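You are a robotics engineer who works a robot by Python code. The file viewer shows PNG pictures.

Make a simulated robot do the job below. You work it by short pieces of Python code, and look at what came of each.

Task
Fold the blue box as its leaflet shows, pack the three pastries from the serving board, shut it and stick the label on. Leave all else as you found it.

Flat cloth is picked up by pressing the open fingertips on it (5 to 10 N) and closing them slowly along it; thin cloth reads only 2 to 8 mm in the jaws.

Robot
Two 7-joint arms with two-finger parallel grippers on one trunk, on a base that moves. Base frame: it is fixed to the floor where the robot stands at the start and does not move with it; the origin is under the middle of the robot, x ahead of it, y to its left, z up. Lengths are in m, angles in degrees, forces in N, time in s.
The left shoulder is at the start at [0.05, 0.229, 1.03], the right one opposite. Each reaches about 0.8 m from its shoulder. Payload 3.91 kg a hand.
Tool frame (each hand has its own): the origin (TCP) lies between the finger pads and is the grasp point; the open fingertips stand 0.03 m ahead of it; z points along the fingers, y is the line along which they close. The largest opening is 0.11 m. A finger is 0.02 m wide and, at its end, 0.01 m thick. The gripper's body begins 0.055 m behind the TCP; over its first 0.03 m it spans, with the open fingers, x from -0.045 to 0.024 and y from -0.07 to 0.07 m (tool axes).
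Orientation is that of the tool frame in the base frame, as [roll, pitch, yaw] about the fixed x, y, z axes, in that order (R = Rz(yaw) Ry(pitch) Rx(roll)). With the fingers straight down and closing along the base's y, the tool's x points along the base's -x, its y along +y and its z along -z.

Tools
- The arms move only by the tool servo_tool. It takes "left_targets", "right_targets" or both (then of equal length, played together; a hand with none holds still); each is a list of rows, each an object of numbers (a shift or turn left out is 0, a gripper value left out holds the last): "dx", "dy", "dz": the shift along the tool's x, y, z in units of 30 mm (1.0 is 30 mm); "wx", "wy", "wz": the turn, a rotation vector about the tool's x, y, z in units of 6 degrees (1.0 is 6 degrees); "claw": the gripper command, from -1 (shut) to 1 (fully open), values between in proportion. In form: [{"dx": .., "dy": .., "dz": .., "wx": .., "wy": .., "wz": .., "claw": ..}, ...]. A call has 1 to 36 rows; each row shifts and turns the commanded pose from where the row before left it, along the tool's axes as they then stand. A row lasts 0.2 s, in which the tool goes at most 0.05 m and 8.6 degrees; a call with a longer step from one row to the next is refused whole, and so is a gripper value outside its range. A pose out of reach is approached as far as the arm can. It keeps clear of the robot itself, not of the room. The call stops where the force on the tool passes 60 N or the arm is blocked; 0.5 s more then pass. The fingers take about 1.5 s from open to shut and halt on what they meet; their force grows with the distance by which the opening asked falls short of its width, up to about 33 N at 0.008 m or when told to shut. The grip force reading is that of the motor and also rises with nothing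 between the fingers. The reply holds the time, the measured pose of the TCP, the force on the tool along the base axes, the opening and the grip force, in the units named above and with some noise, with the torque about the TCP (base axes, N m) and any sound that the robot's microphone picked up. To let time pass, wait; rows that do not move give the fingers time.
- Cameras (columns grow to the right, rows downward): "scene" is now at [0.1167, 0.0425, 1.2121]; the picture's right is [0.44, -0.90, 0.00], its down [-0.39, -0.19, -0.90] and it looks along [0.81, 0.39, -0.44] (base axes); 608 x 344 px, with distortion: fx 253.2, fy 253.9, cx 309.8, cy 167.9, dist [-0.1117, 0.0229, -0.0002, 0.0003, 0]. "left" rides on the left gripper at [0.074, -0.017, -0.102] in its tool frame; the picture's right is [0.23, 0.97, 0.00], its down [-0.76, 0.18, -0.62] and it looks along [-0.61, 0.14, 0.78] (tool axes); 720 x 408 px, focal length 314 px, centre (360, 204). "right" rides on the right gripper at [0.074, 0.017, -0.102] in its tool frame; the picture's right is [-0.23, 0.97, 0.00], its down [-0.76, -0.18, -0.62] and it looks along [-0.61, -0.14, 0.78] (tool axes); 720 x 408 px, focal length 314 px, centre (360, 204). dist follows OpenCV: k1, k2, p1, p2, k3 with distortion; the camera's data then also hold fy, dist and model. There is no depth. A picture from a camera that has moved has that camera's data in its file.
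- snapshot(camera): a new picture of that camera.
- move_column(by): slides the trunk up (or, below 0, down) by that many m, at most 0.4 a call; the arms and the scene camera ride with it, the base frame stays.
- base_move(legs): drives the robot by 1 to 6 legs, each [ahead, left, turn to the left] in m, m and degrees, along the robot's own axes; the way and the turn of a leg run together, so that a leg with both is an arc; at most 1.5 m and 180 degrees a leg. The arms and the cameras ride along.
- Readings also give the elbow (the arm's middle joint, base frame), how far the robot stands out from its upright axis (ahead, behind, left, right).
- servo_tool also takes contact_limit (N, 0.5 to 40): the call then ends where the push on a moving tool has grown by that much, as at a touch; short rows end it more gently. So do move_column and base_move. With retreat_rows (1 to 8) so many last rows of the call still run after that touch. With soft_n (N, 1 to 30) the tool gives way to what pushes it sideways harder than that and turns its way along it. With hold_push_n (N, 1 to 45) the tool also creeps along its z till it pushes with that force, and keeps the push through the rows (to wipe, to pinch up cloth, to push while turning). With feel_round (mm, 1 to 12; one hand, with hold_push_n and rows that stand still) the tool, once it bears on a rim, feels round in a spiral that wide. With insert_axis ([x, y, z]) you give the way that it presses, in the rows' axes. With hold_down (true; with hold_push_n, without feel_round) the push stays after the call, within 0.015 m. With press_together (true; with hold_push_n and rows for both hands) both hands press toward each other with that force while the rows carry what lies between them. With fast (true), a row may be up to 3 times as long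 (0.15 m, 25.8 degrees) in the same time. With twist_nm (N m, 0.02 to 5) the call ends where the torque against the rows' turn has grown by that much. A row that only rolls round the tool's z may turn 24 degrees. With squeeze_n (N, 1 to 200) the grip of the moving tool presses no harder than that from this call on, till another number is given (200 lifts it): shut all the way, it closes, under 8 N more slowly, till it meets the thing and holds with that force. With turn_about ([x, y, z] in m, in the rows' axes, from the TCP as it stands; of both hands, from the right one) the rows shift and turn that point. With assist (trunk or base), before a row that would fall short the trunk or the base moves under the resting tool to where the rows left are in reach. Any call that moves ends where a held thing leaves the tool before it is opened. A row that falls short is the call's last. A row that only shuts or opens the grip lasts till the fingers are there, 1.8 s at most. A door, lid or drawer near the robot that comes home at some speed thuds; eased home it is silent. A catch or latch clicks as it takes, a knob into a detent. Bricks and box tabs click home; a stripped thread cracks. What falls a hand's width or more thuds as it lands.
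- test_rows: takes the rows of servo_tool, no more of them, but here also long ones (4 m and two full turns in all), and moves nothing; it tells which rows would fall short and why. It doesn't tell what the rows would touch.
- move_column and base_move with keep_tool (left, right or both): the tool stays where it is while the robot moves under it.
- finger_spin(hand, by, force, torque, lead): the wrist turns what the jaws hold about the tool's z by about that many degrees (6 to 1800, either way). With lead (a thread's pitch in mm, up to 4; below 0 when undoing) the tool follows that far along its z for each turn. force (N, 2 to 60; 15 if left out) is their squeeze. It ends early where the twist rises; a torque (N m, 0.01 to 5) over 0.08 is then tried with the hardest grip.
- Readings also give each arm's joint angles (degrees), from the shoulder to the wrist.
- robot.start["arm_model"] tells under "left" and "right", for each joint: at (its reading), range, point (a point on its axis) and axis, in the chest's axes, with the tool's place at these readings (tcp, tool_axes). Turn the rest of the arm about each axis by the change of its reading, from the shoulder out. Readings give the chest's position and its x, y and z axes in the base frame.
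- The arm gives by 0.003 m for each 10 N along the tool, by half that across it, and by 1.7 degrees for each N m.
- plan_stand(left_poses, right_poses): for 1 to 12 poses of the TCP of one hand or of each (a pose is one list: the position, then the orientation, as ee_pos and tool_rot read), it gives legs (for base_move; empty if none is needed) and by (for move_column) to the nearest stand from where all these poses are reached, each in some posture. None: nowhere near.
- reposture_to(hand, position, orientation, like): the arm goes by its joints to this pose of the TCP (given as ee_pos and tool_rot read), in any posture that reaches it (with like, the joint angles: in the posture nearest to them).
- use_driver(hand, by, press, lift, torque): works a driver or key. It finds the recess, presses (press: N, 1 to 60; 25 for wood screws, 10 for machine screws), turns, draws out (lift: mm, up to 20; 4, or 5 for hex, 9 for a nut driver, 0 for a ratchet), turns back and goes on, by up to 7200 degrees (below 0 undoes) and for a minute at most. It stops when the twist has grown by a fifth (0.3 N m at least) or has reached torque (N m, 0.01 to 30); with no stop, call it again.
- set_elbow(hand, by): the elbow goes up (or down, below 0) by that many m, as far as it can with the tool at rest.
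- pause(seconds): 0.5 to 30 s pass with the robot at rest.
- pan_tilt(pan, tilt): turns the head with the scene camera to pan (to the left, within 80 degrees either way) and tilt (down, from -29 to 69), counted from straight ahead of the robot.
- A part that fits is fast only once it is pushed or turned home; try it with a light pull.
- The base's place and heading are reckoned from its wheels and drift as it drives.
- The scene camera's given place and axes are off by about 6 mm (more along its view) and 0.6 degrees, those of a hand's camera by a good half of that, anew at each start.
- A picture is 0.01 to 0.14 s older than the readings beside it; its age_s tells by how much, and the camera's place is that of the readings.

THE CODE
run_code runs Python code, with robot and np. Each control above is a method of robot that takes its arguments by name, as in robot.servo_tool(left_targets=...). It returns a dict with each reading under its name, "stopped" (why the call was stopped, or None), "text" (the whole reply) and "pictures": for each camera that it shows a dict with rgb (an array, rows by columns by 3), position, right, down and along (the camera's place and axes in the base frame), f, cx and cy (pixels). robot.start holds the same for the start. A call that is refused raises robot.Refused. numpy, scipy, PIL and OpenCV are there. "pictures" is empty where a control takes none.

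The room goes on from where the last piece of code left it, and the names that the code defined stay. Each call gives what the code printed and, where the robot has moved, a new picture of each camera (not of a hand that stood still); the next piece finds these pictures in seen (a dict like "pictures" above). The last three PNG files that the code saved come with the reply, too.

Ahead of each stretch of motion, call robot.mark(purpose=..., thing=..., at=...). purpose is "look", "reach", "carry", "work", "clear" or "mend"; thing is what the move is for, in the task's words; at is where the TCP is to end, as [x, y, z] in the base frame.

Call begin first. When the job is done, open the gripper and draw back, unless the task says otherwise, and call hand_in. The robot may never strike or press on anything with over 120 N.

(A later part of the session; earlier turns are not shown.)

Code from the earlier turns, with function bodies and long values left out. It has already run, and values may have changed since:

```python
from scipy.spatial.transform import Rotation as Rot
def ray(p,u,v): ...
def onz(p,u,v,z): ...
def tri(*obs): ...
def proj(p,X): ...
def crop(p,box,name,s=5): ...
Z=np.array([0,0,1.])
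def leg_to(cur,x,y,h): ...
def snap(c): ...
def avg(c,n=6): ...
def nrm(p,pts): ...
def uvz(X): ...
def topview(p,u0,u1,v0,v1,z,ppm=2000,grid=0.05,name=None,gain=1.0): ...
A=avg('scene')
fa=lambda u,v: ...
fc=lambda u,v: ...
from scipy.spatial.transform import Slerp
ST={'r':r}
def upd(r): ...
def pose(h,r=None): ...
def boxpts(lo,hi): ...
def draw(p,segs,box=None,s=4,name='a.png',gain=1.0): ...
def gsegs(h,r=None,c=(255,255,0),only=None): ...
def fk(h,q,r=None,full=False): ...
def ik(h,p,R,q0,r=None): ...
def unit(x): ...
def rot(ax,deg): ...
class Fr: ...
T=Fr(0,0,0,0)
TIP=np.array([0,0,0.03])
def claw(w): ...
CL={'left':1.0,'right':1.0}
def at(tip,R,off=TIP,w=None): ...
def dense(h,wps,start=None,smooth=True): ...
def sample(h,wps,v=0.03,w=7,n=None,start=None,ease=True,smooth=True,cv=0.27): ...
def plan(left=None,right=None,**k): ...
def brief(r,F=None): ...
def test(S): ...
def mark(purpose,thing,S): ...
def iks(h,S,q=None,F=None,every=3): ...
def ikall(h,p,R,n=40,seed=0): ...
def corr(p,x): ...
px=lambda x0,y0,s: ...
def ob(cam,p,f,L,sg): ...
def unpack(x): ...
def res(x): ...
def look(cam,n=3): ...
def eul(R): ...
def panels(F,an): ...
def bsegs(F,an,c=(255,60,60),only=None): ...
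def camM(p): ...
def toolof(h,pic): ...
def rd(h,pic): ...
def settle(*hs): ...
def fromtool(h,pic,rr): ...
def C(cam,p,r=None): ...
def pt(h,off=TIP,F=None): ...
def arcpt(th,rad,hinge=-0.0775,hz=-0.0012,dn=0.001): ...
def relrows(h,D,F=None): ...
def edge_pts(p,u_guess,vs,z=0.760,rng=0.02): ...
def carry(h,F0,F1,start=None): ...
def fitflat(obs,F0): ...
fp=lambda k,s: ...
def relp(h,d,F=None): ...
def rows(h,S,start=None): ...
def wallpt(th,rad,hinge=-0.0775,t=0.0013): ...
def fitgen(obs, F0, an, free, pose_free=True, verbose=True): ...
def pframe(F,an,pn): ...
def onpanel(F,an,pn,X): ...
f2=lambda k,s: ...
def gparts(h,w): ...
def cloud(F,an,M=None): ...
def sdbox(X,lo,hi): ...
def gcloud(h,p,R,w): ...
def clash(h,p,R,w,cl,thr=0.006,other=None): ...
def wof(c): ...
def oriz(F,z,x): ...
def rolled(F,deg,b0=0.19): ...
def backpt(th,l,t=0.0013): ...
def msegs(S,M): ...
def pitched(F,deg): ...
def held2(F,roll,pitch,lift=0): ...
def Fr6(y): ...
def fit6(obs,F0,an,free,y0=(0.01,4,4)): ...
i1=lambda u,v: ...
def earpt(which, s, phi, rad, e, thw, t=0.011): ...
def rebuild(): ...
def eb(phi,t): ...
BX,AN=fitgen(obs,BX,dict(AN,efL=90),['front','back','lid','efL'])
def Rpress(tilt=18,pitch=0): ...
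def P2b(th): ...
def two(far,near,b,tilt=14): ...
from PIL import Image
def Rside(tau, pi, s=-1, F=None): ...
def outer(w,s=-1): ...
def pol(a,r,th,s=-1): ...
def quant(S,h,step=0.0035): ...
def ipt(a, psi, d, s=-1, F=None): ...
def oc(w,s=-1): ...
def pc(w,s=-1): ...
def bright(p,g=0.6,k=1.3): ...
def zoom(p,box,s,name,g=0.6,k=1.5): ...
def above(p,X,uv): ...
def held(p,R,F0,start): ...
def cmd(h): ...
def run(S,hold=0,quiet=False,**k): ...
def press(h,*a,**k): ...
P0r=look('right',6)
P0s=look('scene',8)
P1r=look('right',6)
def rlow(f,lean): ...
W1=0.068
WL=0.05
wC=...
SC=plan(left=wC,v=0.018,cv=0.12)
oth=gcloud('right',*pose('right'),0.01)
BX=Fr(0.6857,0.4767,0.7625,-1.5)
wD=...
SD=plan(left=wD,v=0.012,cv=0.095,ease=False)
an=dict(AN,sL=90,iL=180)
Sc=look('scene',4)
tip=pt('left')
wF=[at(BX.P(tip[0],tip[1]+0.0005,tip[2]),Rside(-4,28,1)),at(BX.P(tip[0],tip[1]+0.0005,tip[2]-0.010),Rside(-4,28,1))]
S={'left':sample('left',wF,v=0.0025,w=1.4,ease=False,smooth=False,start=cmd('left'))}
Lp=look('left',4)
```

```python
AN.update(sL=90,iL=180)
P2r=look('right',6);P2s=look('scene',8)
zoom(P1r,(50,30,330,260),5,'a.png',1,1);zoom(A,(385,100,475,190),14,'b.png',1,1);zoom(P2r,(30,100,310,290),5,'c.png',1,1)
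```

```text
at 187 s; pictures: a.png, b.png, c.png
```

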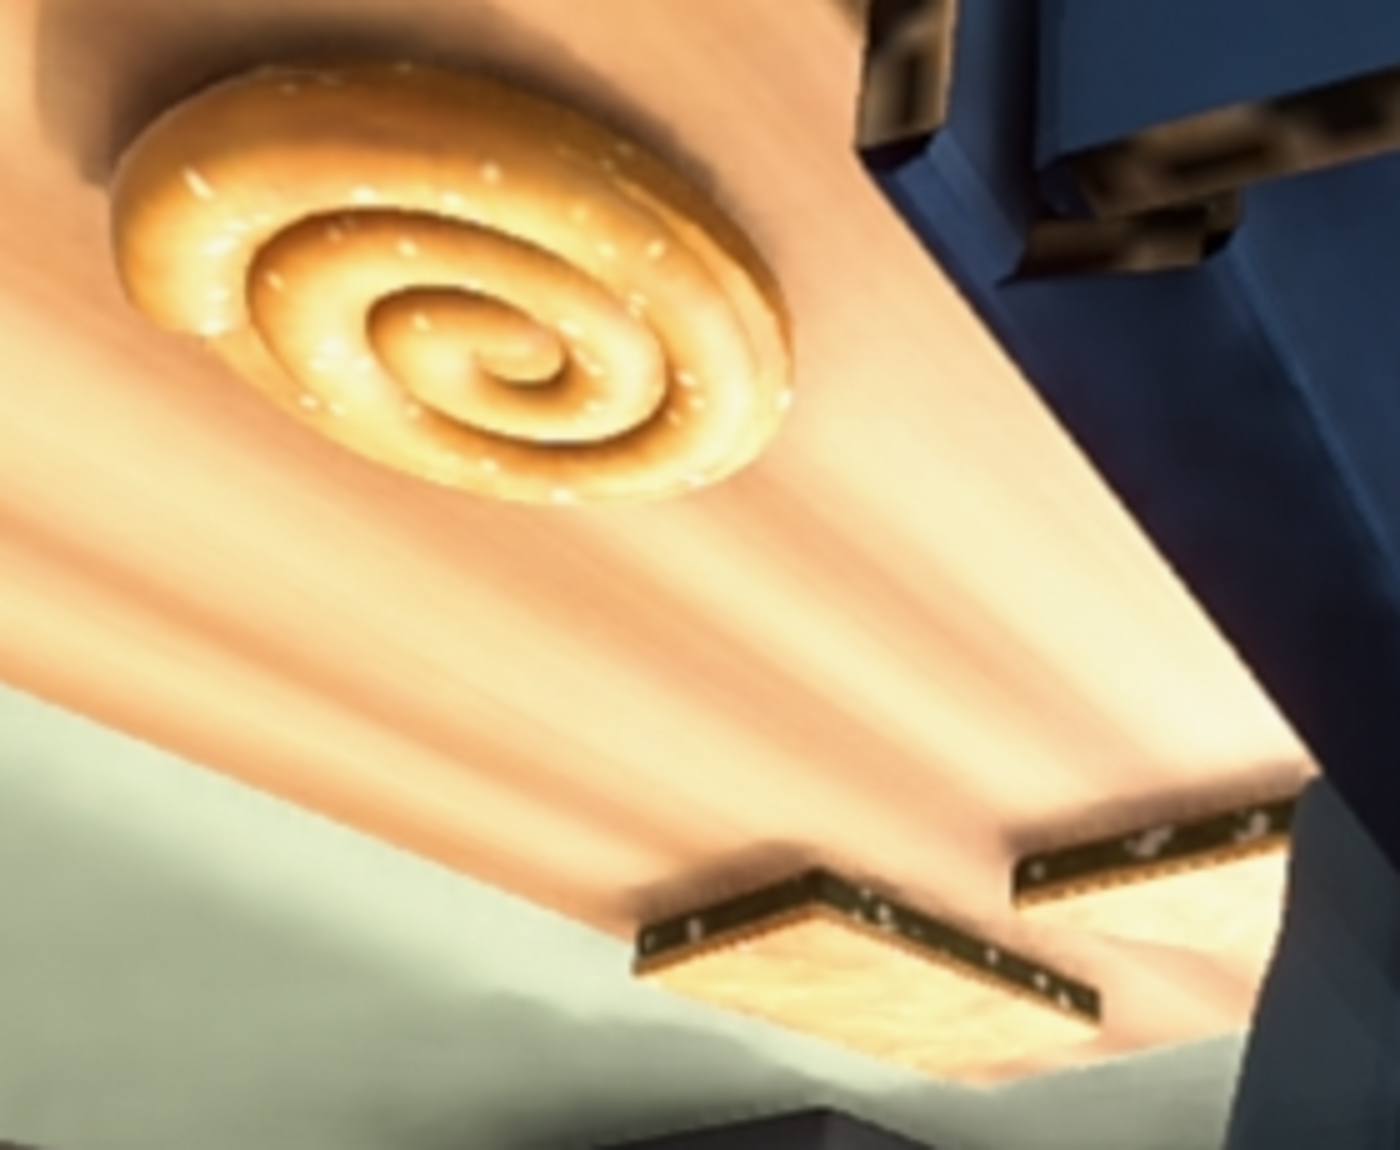

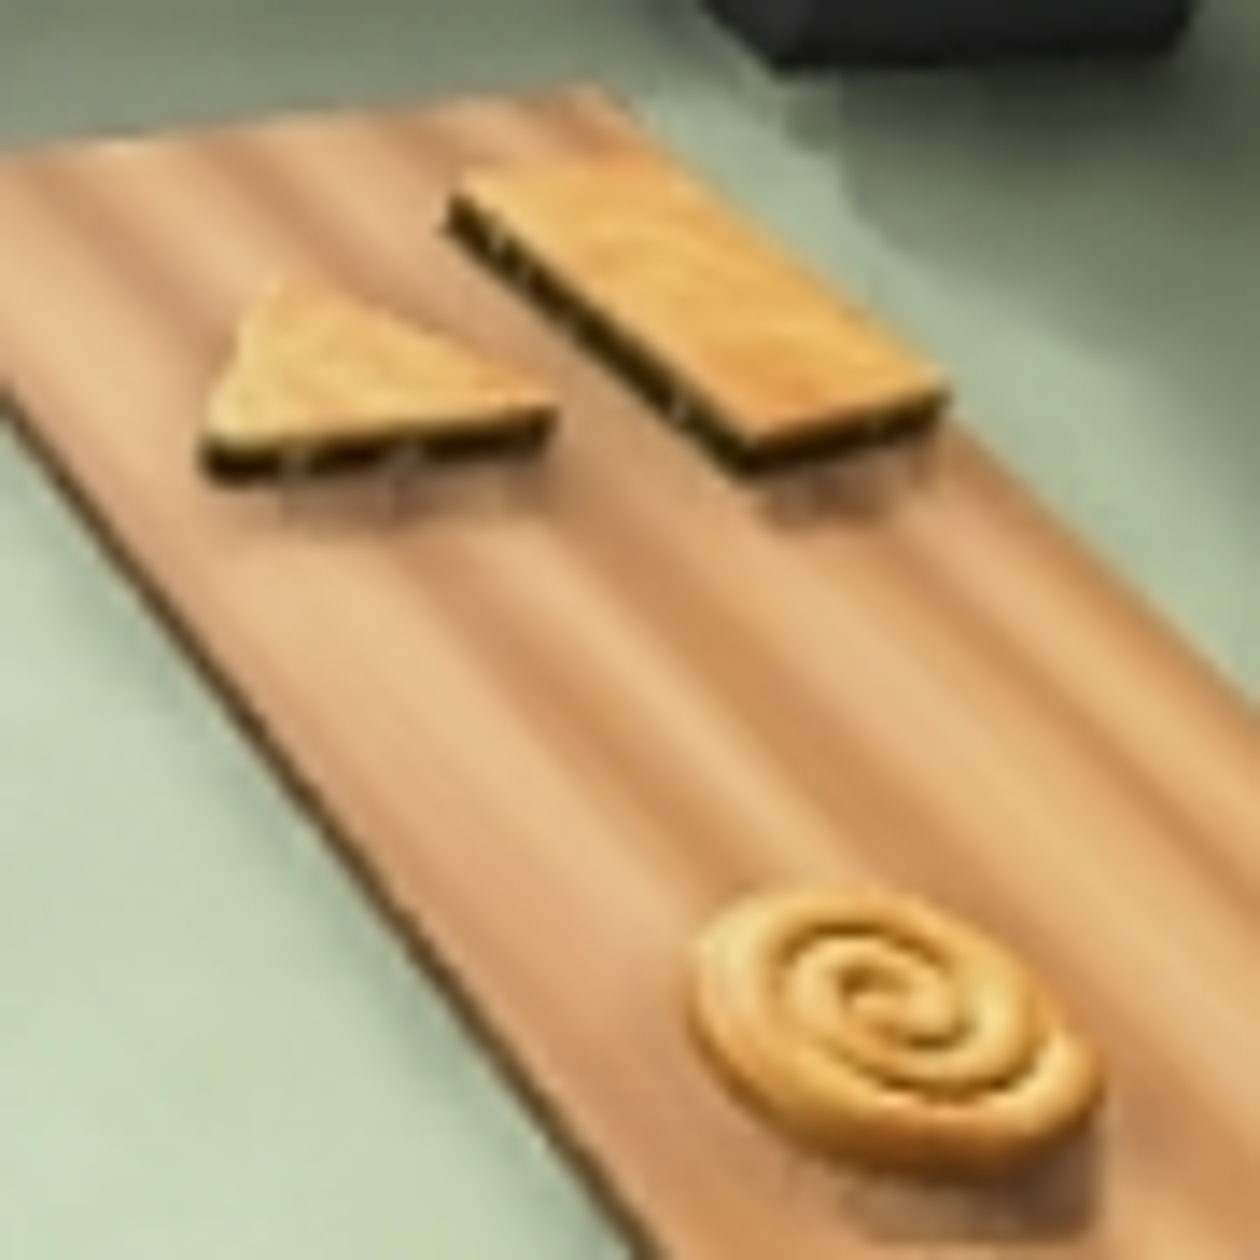

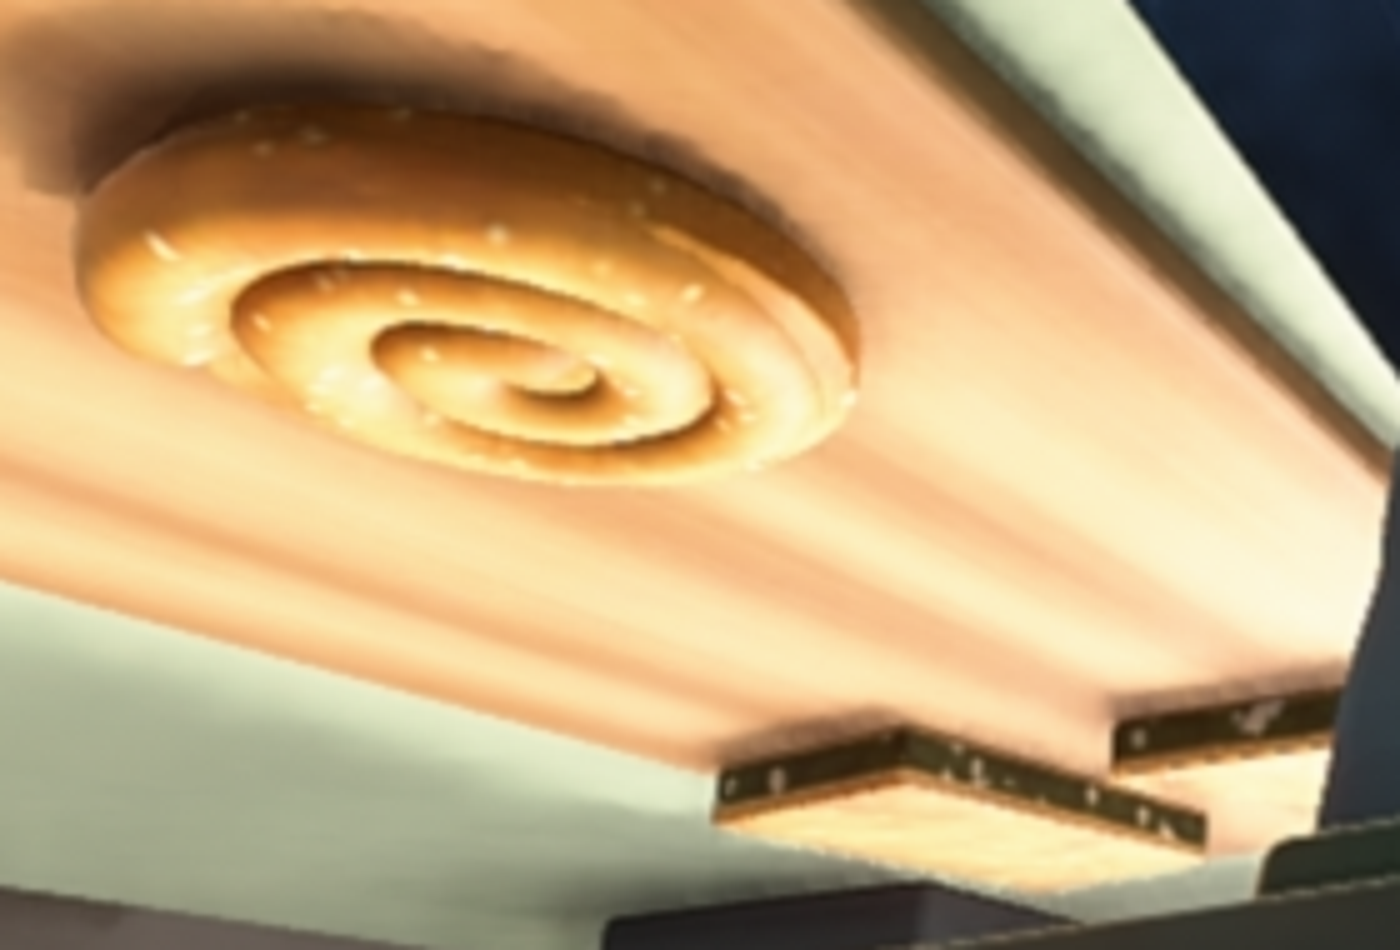

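```python
h0=px(0,110,5);h1=px(50,30,5);h2=px(30,100,5);hs=px(370,95,9);hA=px(385,100,14)
def tr(*o):
    X,e=tri(*[(p,*gg(*uv)) for p,gg,uv in o]);return T.inv(X).round(4),(np.array(e)*1000).round(1)
print('slab NL',tr((P0r,h0,(435,672)),(P1r,h1,(820,912)),(P2r,h2,(905,775)),(P0s,hs,(622,315))))
print('slab NR',tr((P0r,h0,(295,725)),(P1r,h1,(633,973)),(P2r,h2,(713,825)),(P0s,hs,(748,283))))
print('slab FL',tr((P0r,h0,(808,750)),(P1r,h1,(1100,1030)),(P2r,h2,(1205,852)),(A,hA,(455,185))))
print('slab NL bottom',tr((P0r,h0,(440,640)),(P1r,h1,(820,868)),(P2r,h2,(905,727)),(P0s,hs,(615,340))))
print('tri NR',tr((P0r,h0,(623,668)),(P1r,h1,(1013,907)),(P2r,h2,(1113,775)),(P0s,hs,(495,295))))
print('tri NL',tr((P0r,h0,(905,603)),(P0s,hs,(272,315))))
print('tri F',tr((P0r,h0,(917,697)),(A,hA,(285,272))))
print('snail g1',tr((P1r,h1,(490,173)),(P2r,h2,(497,233))),'g2',tr((P1r,h1,(783,398)),(P2r,h2,(848,398))),'c',tr((P1r,h1,(500,350)),(P2r,h2,(530,370)),(P0s,hs,(712,680))))
```

```text
slab NL (array([0.8594, 0.1683, 0.7806]), array([0.4, 1. , 0.5, 1.3]))
slab NR (array([0.8675, 0.1169, 0.7826]), array([0.3, 2. , 1.1, 1.7]))
slab FL (array([0.9561, 0.1885, 0.7803]), array([2.8, 3.1, 2.4, 8.2]))
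slab NL bottom (array([0.8588, 0.1677, 0.7711]), array([1.4, 1.8, 0.7, 1.3]))
tri NR (array([0.8739, 0.2063, 0.782 ]), array([0.7, 1.5, 0.3, 1. ]))
tri NL (array([0.8772, 0.2818, 0.7795]), array([0.5, 0.5]))
tri F (array([0.9112, 0.2611, 0.7913]), array([2.2, 2.2]))
snail g1 (array([0.6775, 0.2561, 0.7846]), array([0.2, 0.2])) g2 (array([0.7191, 0.2602, 0.7812]), array([0.4, 0.4])) c (array([0.7009, 0.2359, 0.7828]), array([1.1, 0.2, 1.1]))
at 187 s; pictures: none, as the robot has not moved
```

```python
o1=topview(C('scene',A),0.82,1.02,0.08,0.32,0.7815,3000,0.02);o2=topview(P0r,0.82,1.02,0.08,0.32,0.7815,3000,0.02)
Image.fromarray(np.hstack([o1,o2])).save('a.png')
o1=topview(P2s,0.64,0.76,0.17,0.29,0.779,5000,0.02);o2=topview(P1r,0.64,0.76,0.17,0.29,0.779,5000,0.02)
Image.fromarray(np.hstack([o1,o2])).save('b.png')
o1=topview(P0s,0.82,1.02,0.08,0.32,0.7815,3000,0.02);o2=topview(P1r,0.82,1.02,0.08,0.32,0.7815,3000,0.02)
Image.fromarray(np.hstack([o1,o2])).save('c.png')
```

```text
at 187 s; pictures: a.png, b.png, c.png
```

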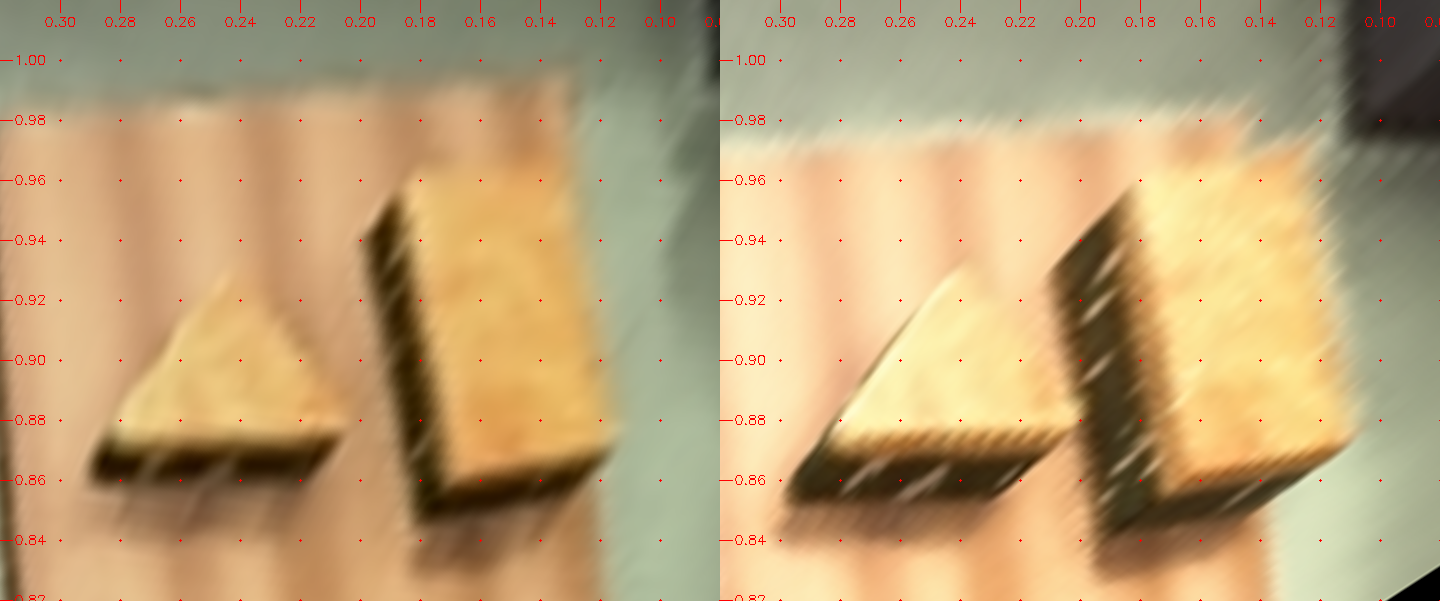

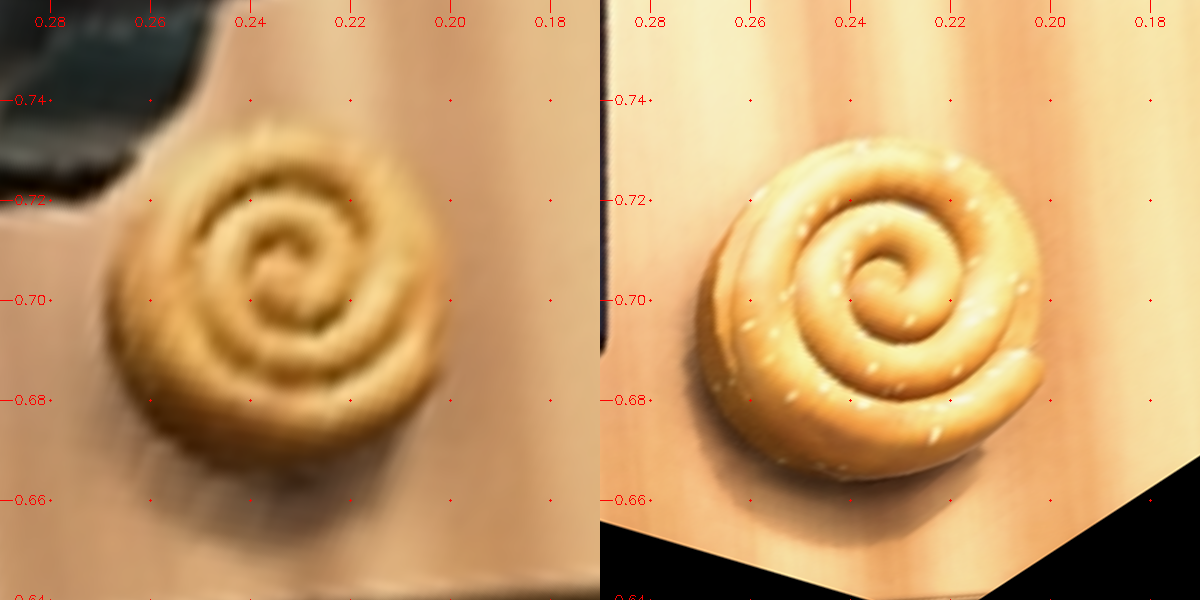

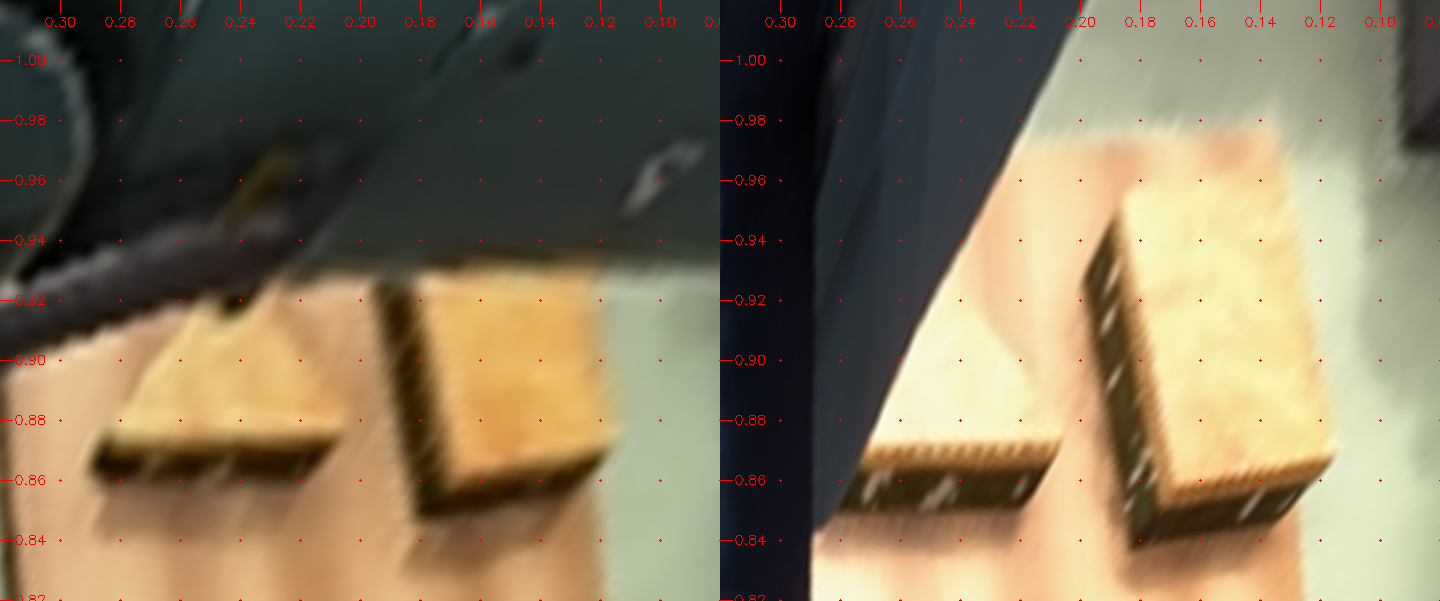

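```python
def lidF(F,el,back=0.0):
    # frame on the lid: origin at hinge middle, ex along the lid, en = inner normal; el = elevation (90 upright)
    o=F.P(0.0775+back,0,0.0755);e=np.radians(el);ex=-np.cos(e)*F.a+np.sin(e)*Z;en=-np.sin(e)*F.a-np.cos(e)*Z
    return o,ex,en
def LP(x,b,n,el=90,F=None):
    F=F or BX;o,ex,en=lidF(F,el);return o+x*ex+b*F.b+n*en
def Rlid(s,el=90,up=1,gam=0,tau=0,F=None):
    F=F or BX;o,ex,en=lidF(F,el);z=-s*F.b*np.cos(np.radians(tau))+en*np.sin(np.radians(tau));g=np.radians(gam)
    z2=z*np.cos(g)-ex*np.sin(g);x=up*(ex*np.cos(g)+z*np.sin(g));return np.stack([x,np.cross(z2,x),z2],1)
ql=np.array(ST['r']['left_joint angles'])
for up in (1,-1):
  for gam in (0,15):
    R1=Rlid(1,90,up,gam);R0=pose('left')[1];Rm=Slerp([0,1],Rot.from_matrix([R0,R1]))
    wp=[at(BX.P(0.01,0.125,0.10),Rm(0.03).as_matrix()),at(BX.P(0.04,0.21,0.135),Rm(0.5).as_matrix()),at(LP(0.06,0.20,-0.04),R1),at(LP(0.06,0.157,-0.04),R1),at(LP(0.08,0.11,0.02),R1),at(LP(0.105,0.064,0.003),R1)]
    wp+=[at(LP(0.105,0.064,0.003,el),Rlid(1,el,up,gam)) for el in (70,50,35,22)]
    S=sample('left',wp,v=0.03,w=8,ease=False);print('up',up,'gam',gam,len(S));iks('left',S,every=4)
```

```text
up 1 gam 0 34
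0 [ 78.  43. -77. 126.  59. -95.  78.] err 0.0 0.0 elbow [0.55 0.88 0.98]
4 [ 79.  52. -65. 119.  84. -94.  76.] err 0.0 0.0 elbow [0.52 0.92 1.  ]
8 [ 74.  58. -58.  97. 108. -93.  70.] err 0.0 0.0 elbow [0.49 0.94 0.99]
12 [ 69.  53. -55.  75. 126. -95.  73.] err 0.0 0.0 elbow [0.51 0.92 0.97]
16 [ 63.  46. -52.  56. 142. -95.  81.] err 0.0 0.0 elbow [0.52 0.9  0.94]
20 [ 55.  44. -49.  63. 152. -80.  91.] err 0.0 0.0 elbow [0.51 0.89 0.9 ]
24 [ 53.  47. -51.  87. 150. -61. 100.] err 0.0 0.0 elbow [0.5 0.9 0.9]
28 [ 42.  51. -43.  99. 146. -57.  74.] err 0.0 0.0 elbow [0.47 0.92 0.89]
32 [ 27.  51. -35. 106. 141. -56.  40.] err 0.0 0.0 elbow [0.43 0.92 0.86]
33 [ 24.  50. -33. 106. 140. -57.  31.] err 0.0 0.0 elbow [0.42 0.92 0.85]
up 1 gam 15 33
0 [ 78.  43. -77. 126.  58. -96.  78.] err 0.0 0.0 elbow [0.55 0.88 0.98]
4 [ 79.  51. -65. 119.  83. -95.  79.] err 0.0 0.0 elbow [0.52 0.92 1.  ]
8 [ 75.  57. -58.  99. 104. -94.  76.] err 0.0 0.0 elbow [0.49 0.94 0.99]
12 [ 71.  53. -56.  77. 120. -94.  81.] err 0.0 0.0 elbow [0.51 0.92 0.98]
16 [ 65.  48. -53.  61. 135. -90.  91.] err 0.0 0.0 elbow [0.52 0.9  0.95]
20 [ 57.  50. -52.  79. 140. -73. 103.] err 0.0 0.0 elbow [0.5  0.92 0.93]
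24 [ 60.  49. -53.  92. 135. -61. 110.] err 0.0 0.0 elbow [0.51 0.91 0.93]
28 [ 43.  59. -44. 113. 130. -45.  83.] err 0.0 0.0 elbow [0.45 0.94 0.91]
32 [ 18.  58. -31. 119. 130. -37.  41.] err 0.0 0.0 elbow [0.39 0.95 0.87]
up -1 gam 0 30
0 [ 78.  44. -78. 128.  57. -95.  77.] err 0.0 0.0 elbow [0.55 0.89 0.98]
4 [ 75.  69. -69. 135.  65. -67.  52.] err 0.0 0.0 elbow [0.44 0.97 1.  ]
8 [ 64.  84. -67. 118. 120. -34. -26.] err 0.0 0.0 elbow [0.37 1.   1.01]
12 [ 54.  63. -57.  81. 154. -63. -79.] err 0.0 0.0 elbow [0.45 0.96 0.95]
16 [ 57.  45. -56.  63. 156. -79. -92.] err 0.0 0.0 elbow [0.52 0.89 0.92]
20 [ 57.  49. -57.  87. 155. -59. -83.] err 0.0 0.0 elbow [0.5  0.91 0.92]
24 [  46.   53.  -49.   99.  151.  -55. -110.] err 0.0 0.0 elbow [0.47 0.93 0.9 ]
28 [  31.   54.  -41.  106.  146.  -54. -144.] err 0.0 0.0 elbow [0.43 0.93 0.87]
29 [  28.   53.  -39.  106.  145.  -55. -153.] err 0.0 0.0 elbow [0.42 0.93 0.86]
up -1 gam 15 29
0 [ 78.  44. -78. 127.  57. -95.  77.] err 0.0 0.0 elbow [0.55 0.89 0.98]
4 [ 76.  68. -69. 134.  69. -69.  47.] err 0.0 0.0 elbow [0.45 0.97 1.01]
8 [ 66.  80. -65. 114. 115. -45. -25.] err 0.0 0.0 elbow [0.39 0.99 1.01]
12 [ 61.  58. -56.  76. 141. -72. -74.] err 0.0 0.0 elbow [0.48 0.94 0.95]
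16 [ 60.  51. -56.  78. 142. -72. -79.] err 0.0 0.0 elbow [0.5  0.92 0.94]
20 [ 63.  50. -57.  92. 138. -60. -71.] err 0.0 0.0 elbow [0.51 0.91 0.94]
24 [ 47.  60. -49. 113. 133. -43. -99.] err 0.0 0.0 elbow [0.45 0.95 0.92]
28 [  21.   60.  -36.  119.  134.  -35. -143.] err 0.0 0.0 elbow [0.39 0.95 0.88]
at 187 s; pictures: none, as the robot has not moved
```

```python
g=px(120,40,5);Sc=look('scene',8);draw(bright(Sc),bsegs(BX,AN),(120,40,390,270),5,'a.png')
WF=0.06;R1=Rlid(1,90,1,10);print((BX.M.T@R1).T.round(2))
def fo(w,s): return np.array([0,s*(w/2+0.010),0.03])   # front finger, outer tip edge (camera up)
def fp(w,s): return np.array([0,s*(w/2),0.03])
tip=pt('left');Rn=Rside(-2,28,1);Rm=Slerp([0,1],Rot.from_matrix([Rn,R1]));rm=lambda t:Rm(t).as_matrix()
p0=at(BX.P(tip[0],tip[1]-0.0005,tip[2]-0.001),Rn)
wp=[at(BX.P(0.018,0.119,0.07),rm(0.01),w=0.036),at(BX.P(0.015,0.135,0.108),rm(0.10),w=0.044),at(BX.P(0.04,0.21,0.132),rm(0.48),w=WF),at(BX.P(0.095,0.212,0.138),rm(0.88),w=WF),at(LP(0.064,0.192,-0.014),R1,fo(WF,1),WF),at(LP(0.064,0.160,-0.010),R1,fo(WF,1),WF)]
CLs=CL['left'];CL['left']=claw(0.036)
SL=[(p0[0],p0[1],claw(0.036))]*2+quant(sample('left',wp,v=0.035,w=8,start=p0[:2]),'left');CL['left']=CLs
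cl=cloud(BX,AN);print(len(SL))
for i,(p,R,c) in enumerate(SL): print(i,BX.inv(p+R@TIP).round(3),round(wof(c),3),clash('left',p,R,wof(c),cl,0.012))
test({'left':SL})
```

```text
[[-0.   -0.17  0.98]
 [-1.   -0.   -0.  ]
 [-0.   -0.98 -0.17]]
24
0 [0.028 0.119 0.033] 0.036 {'tip/iL': 8, 'fin/brL': 11, 'fin/iL': 9}
1 [0.028 0.119 0.033] 0.036 {'tip/iL': 8, 'fin/brL': 11, 'fin/iL': 9}
2 [0.024 0.118 0.045] 0.036 {'tip/iL': 9, 'fin/brL': 12, 'fin/iL': 10}
3 [0.018 0.119 0.071] 0.036 {'tip/brL': 10, 'tip/iL': 8}
4 [0.016 0.128 0.098] 0.041 {}
5 [0.015 0.139 0.11 ] 0.045 {}
6 [0.015 0.151 0.115] 0.045 {}
7 [0.017 0.165 0.12 ] 0.049 {}
8 [0.02  0.179 0.123] 0.049 {}
9 [0.025 0.192 0.127] 0.054 {}
10 [0.03  0.202 0.129] 0.054 {}
11 [0.036 0.208 0.131] 0.059 {}
12 [0.042 0.21  0.132] 0.059 {'tip/dL': 11}
13 [0.049 0.211 0.134] 0.059 {'tip/dL': 8}
14 [0.055 0.211 0.134] 0.059 {'tip/dL': 7}
15 [0.062 0.211 0.135] 0.059 {}
16 [0.069 0.211 0.136] 0.059 {}
17 [0.076 0.211 0.136] 0.059 {}
18 [0.085 0.211 0.137] 0.059 {}
19 [0.095 0.212 0.138] 0.059 {}
20 [0.112 0.208 0.138] 0.059 {}
21 [0.129 0.196 0.139] 0.059 {}
22 [0.131 0.174 0.139] 0.059 {'tip/dL': 11}
23 [0.127 0.16  0.139] 0.059 {'tip/dL': 8, 'fin/dL': 6}
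every row is in reach
at 187 s; pictures: scene, a.png
```

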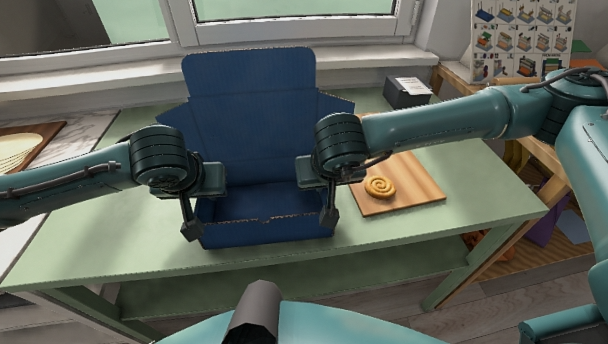

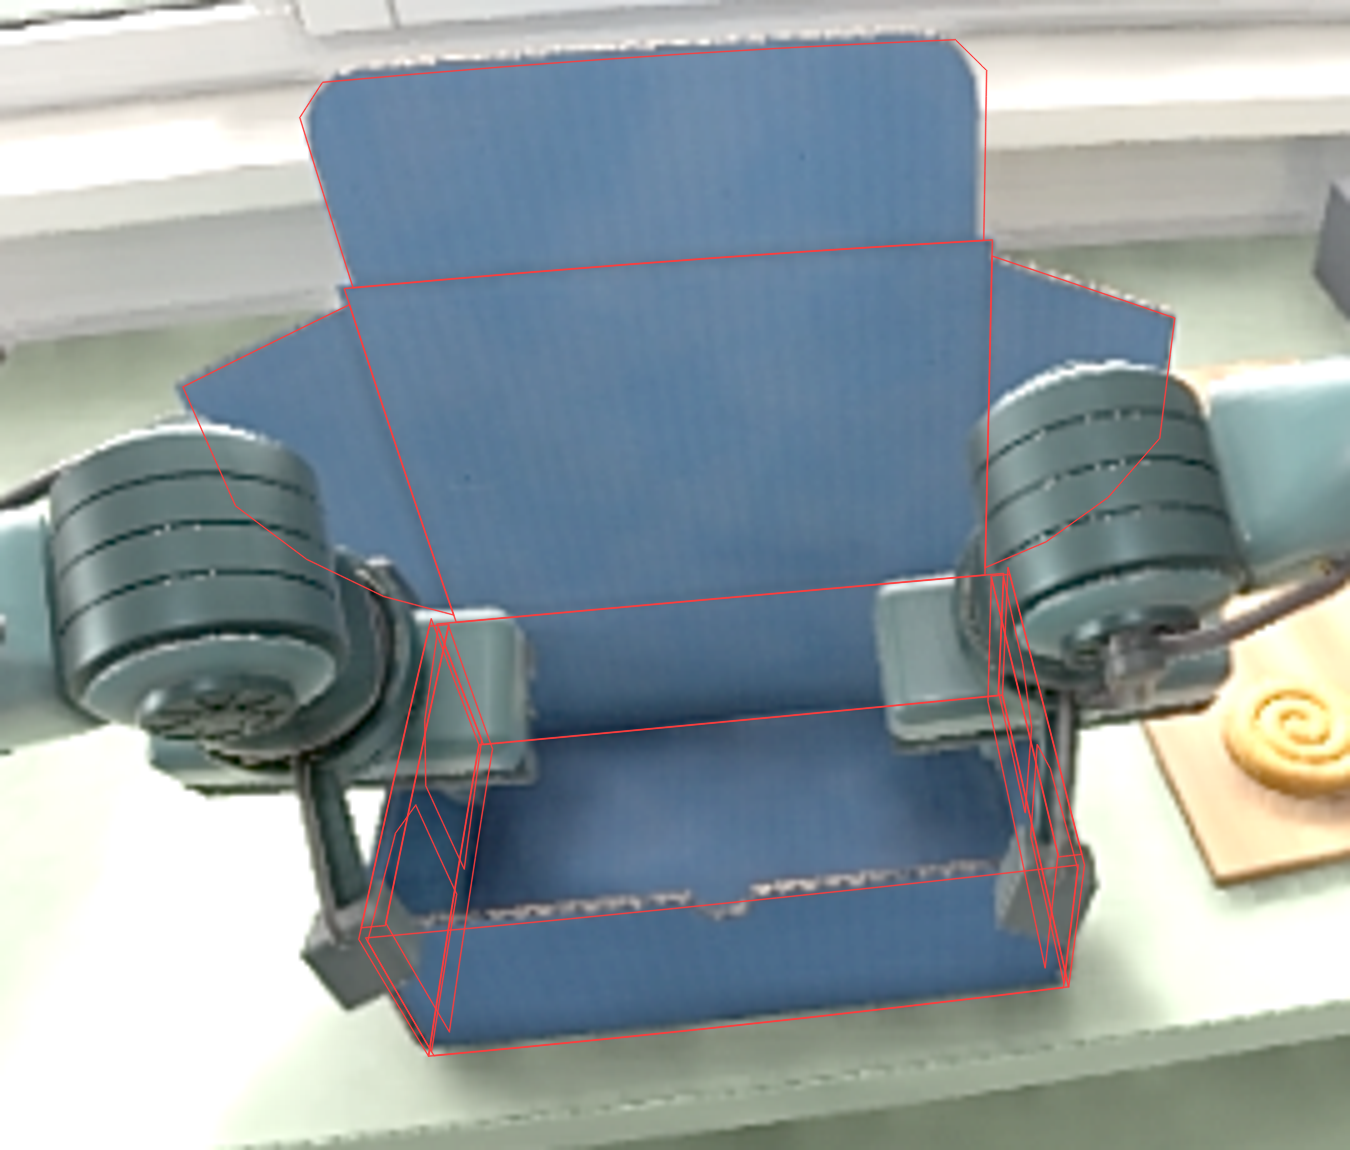

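```python
p0=at(BX.P(tip[0],tip[1]-0.001,tip[2]-0.001),Rn);p1=at(BX.P(0.022,0.118,0.052),Rn);p2=at(BX.P(0.018,0.118,0.075),rm(0.01))
S={'left':[(p0[0],p0[1],claw(0.036))]*2+[(p1[0],p1[1],claw(0.036)),(p2[0],p2[1],claw(0.036))]}
mark('clear','left side wall of the blue box',S);r=run(S)
Lp=look('left',4);draw(bright(Lp),bsegs(BX,AN),(0,0,720,408),2,'b.png');zoom(Lp,(300,0,560,200),5,'a.png',0.7,1.8)
```

```text
stopped: None clock 188.6
   left joints allow a turn about the tool's z of [260.0, -110.0]
  left tip [0.0177 0.1167 0.0749] z [ 0.46  0.02 -0.89] F [ 0.6 -0.3  0.3] w 0.0353 g 0.1 q [78.0, 43.1, -75.9, 126.3, 59.3, -96.1, 78.0]
  right tip [ 0.0255 -0.1167  0.0316] z [ 0.47 -0.02 -0.88] F [-0.7  0.2  7.9] w 0.0097 g 19.3 q [93.8, 33.3, -102.0, 121.3, -120.7, 81.3, -88.3]
at 189 s; pictures: scene, left, b.png, a.png
```

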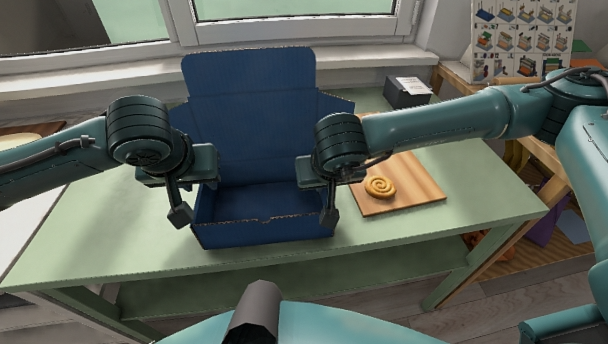

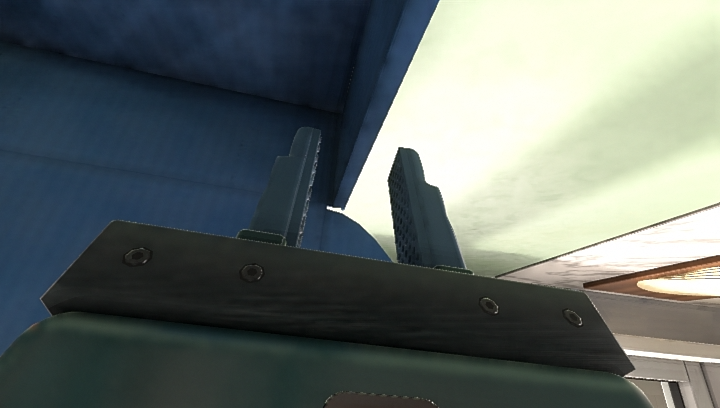

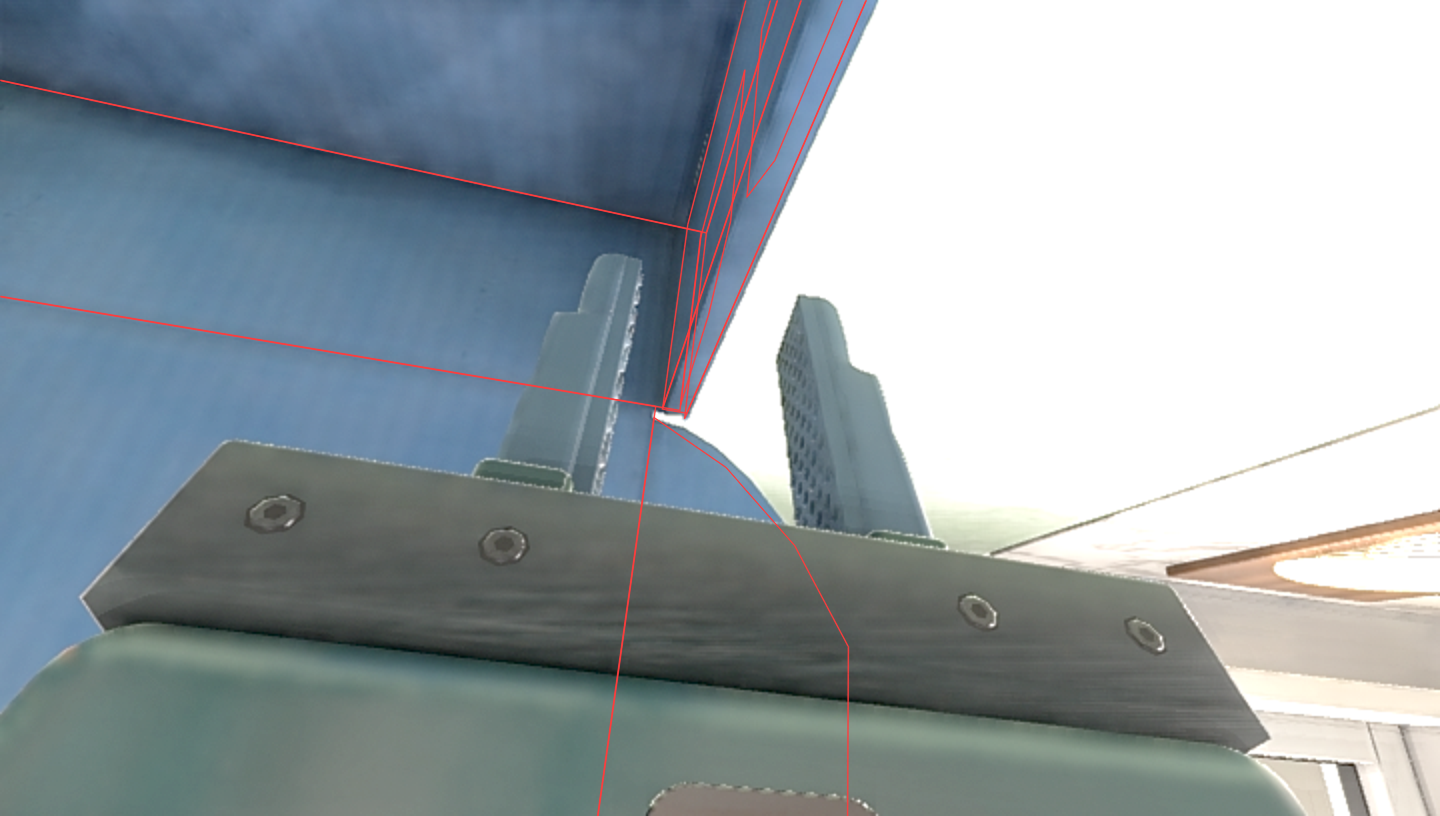

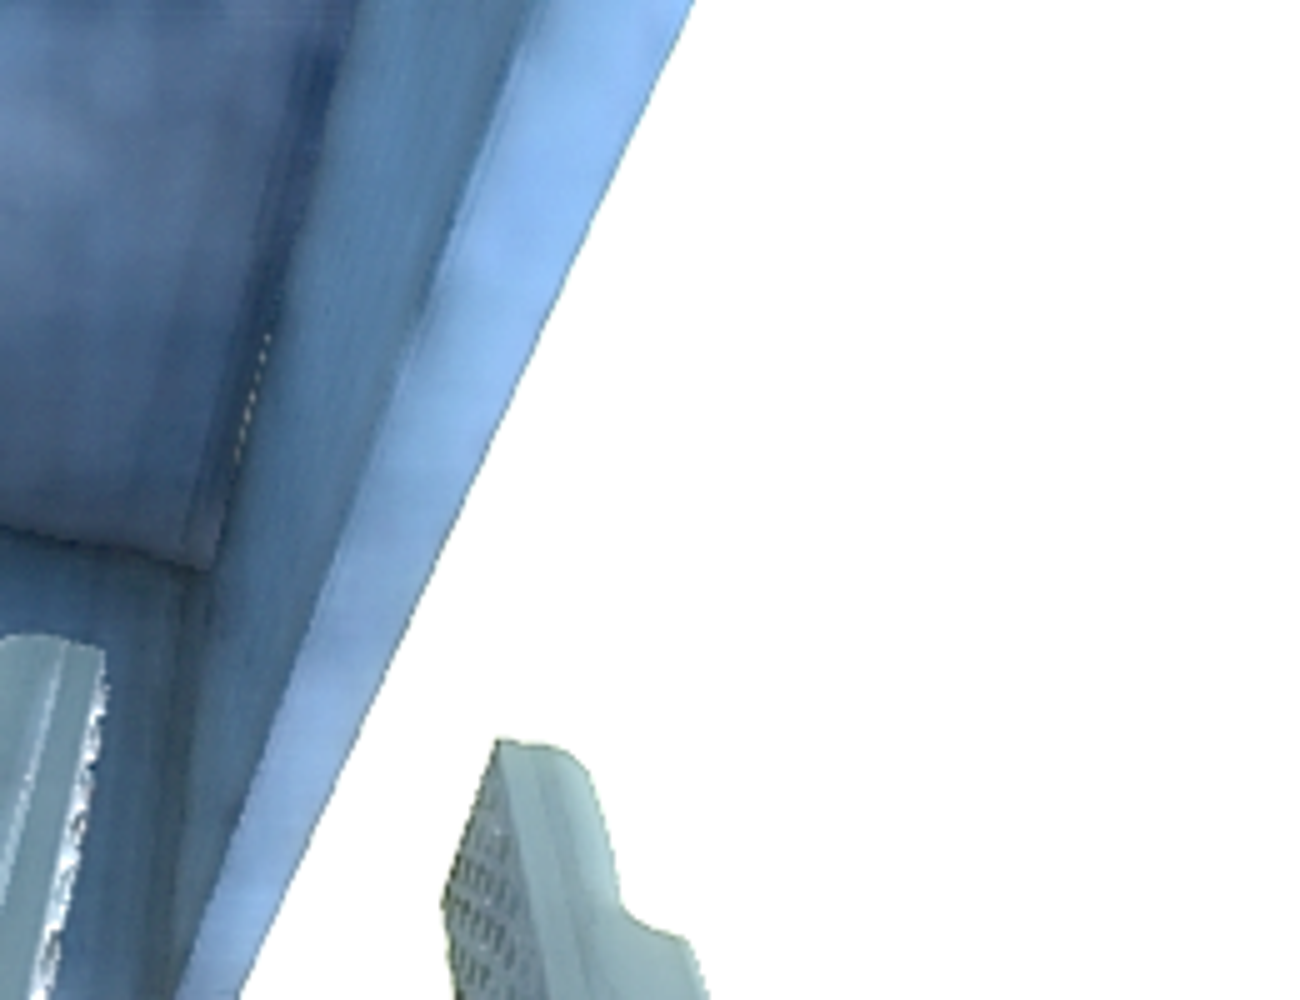

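```python
wp=[at(BX.P(0.015,0.137,0.108),rm(0.10),w=0.044),at(BX.P(0.038,0.218,0.132),rm(0.48),w=WF),at(BX.P(0.095,0.218,0.138),rm(0.88),w=WF),at(LP(0.064,0.195,-0.018),R1,fo(WF,1),WF),at(LP(0.064,0.161,-0.013),R1,fo(WF,1),WF)]
SL=quant(sample('left',wp,v=0.035,w=8),'left');n=len(SL)
pr,Rr_=cmd('right');SR=[(pr-Z*0.003*min(1,(i+1)/3),Rr_,-1.0) for i in range(n)]
cl=cloud(BX,dict(AN,lid=-3.5))
for i,(p,R,c) in enumerate(SL):
    o=clash('left',p,R,wof(c),cl,0.010)
    if o: print(i,o)
S={'right':SR,'left':SL};mark('reach','left dust flap of the blue box',S);r=run(S)
Lp=look('left',4);draw(bright(Lp),bsegs(BX,AN)+gsegs('left'),(0,0,720,408),2,'b.png')
Sc=look('scene',6);draw(bright(Sc),bsegs(BX,AN),(120,40,390,270),5,'a.png')
```

```text
0 {'tip/brL': 8, 'tip/iL': 7}
19 {'tip/dL': 10, 'fin/dL': 8}
stopped: None clock 193.2
   left joints allow a turn about the tool's z of [280.0, -80.0]
   right joints allow a turn about the tool's z of [290.0, -100.0]
  left tip [0.1312 0.162  0.1389] z [-0.   -0.98 -0.18] F [-0.4 -0.1  0.8] w 0.0576 g 0.0 q [61.9, 43.7, -52.7, 60.3, 143.6, -82.1, 95.7]
  right tip [ 0.0255 -0.1165  0.0315] z [ 0.47 -0.01 -0.88] F [-1.1 -2.9 15.5] w 0.0091 g 33.1 q [93.6, 33.4, -101.9, 121.3, -120.8, 81.1, -88.2]
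at 193 s; pictures: scene, left, b.png, a.png
```

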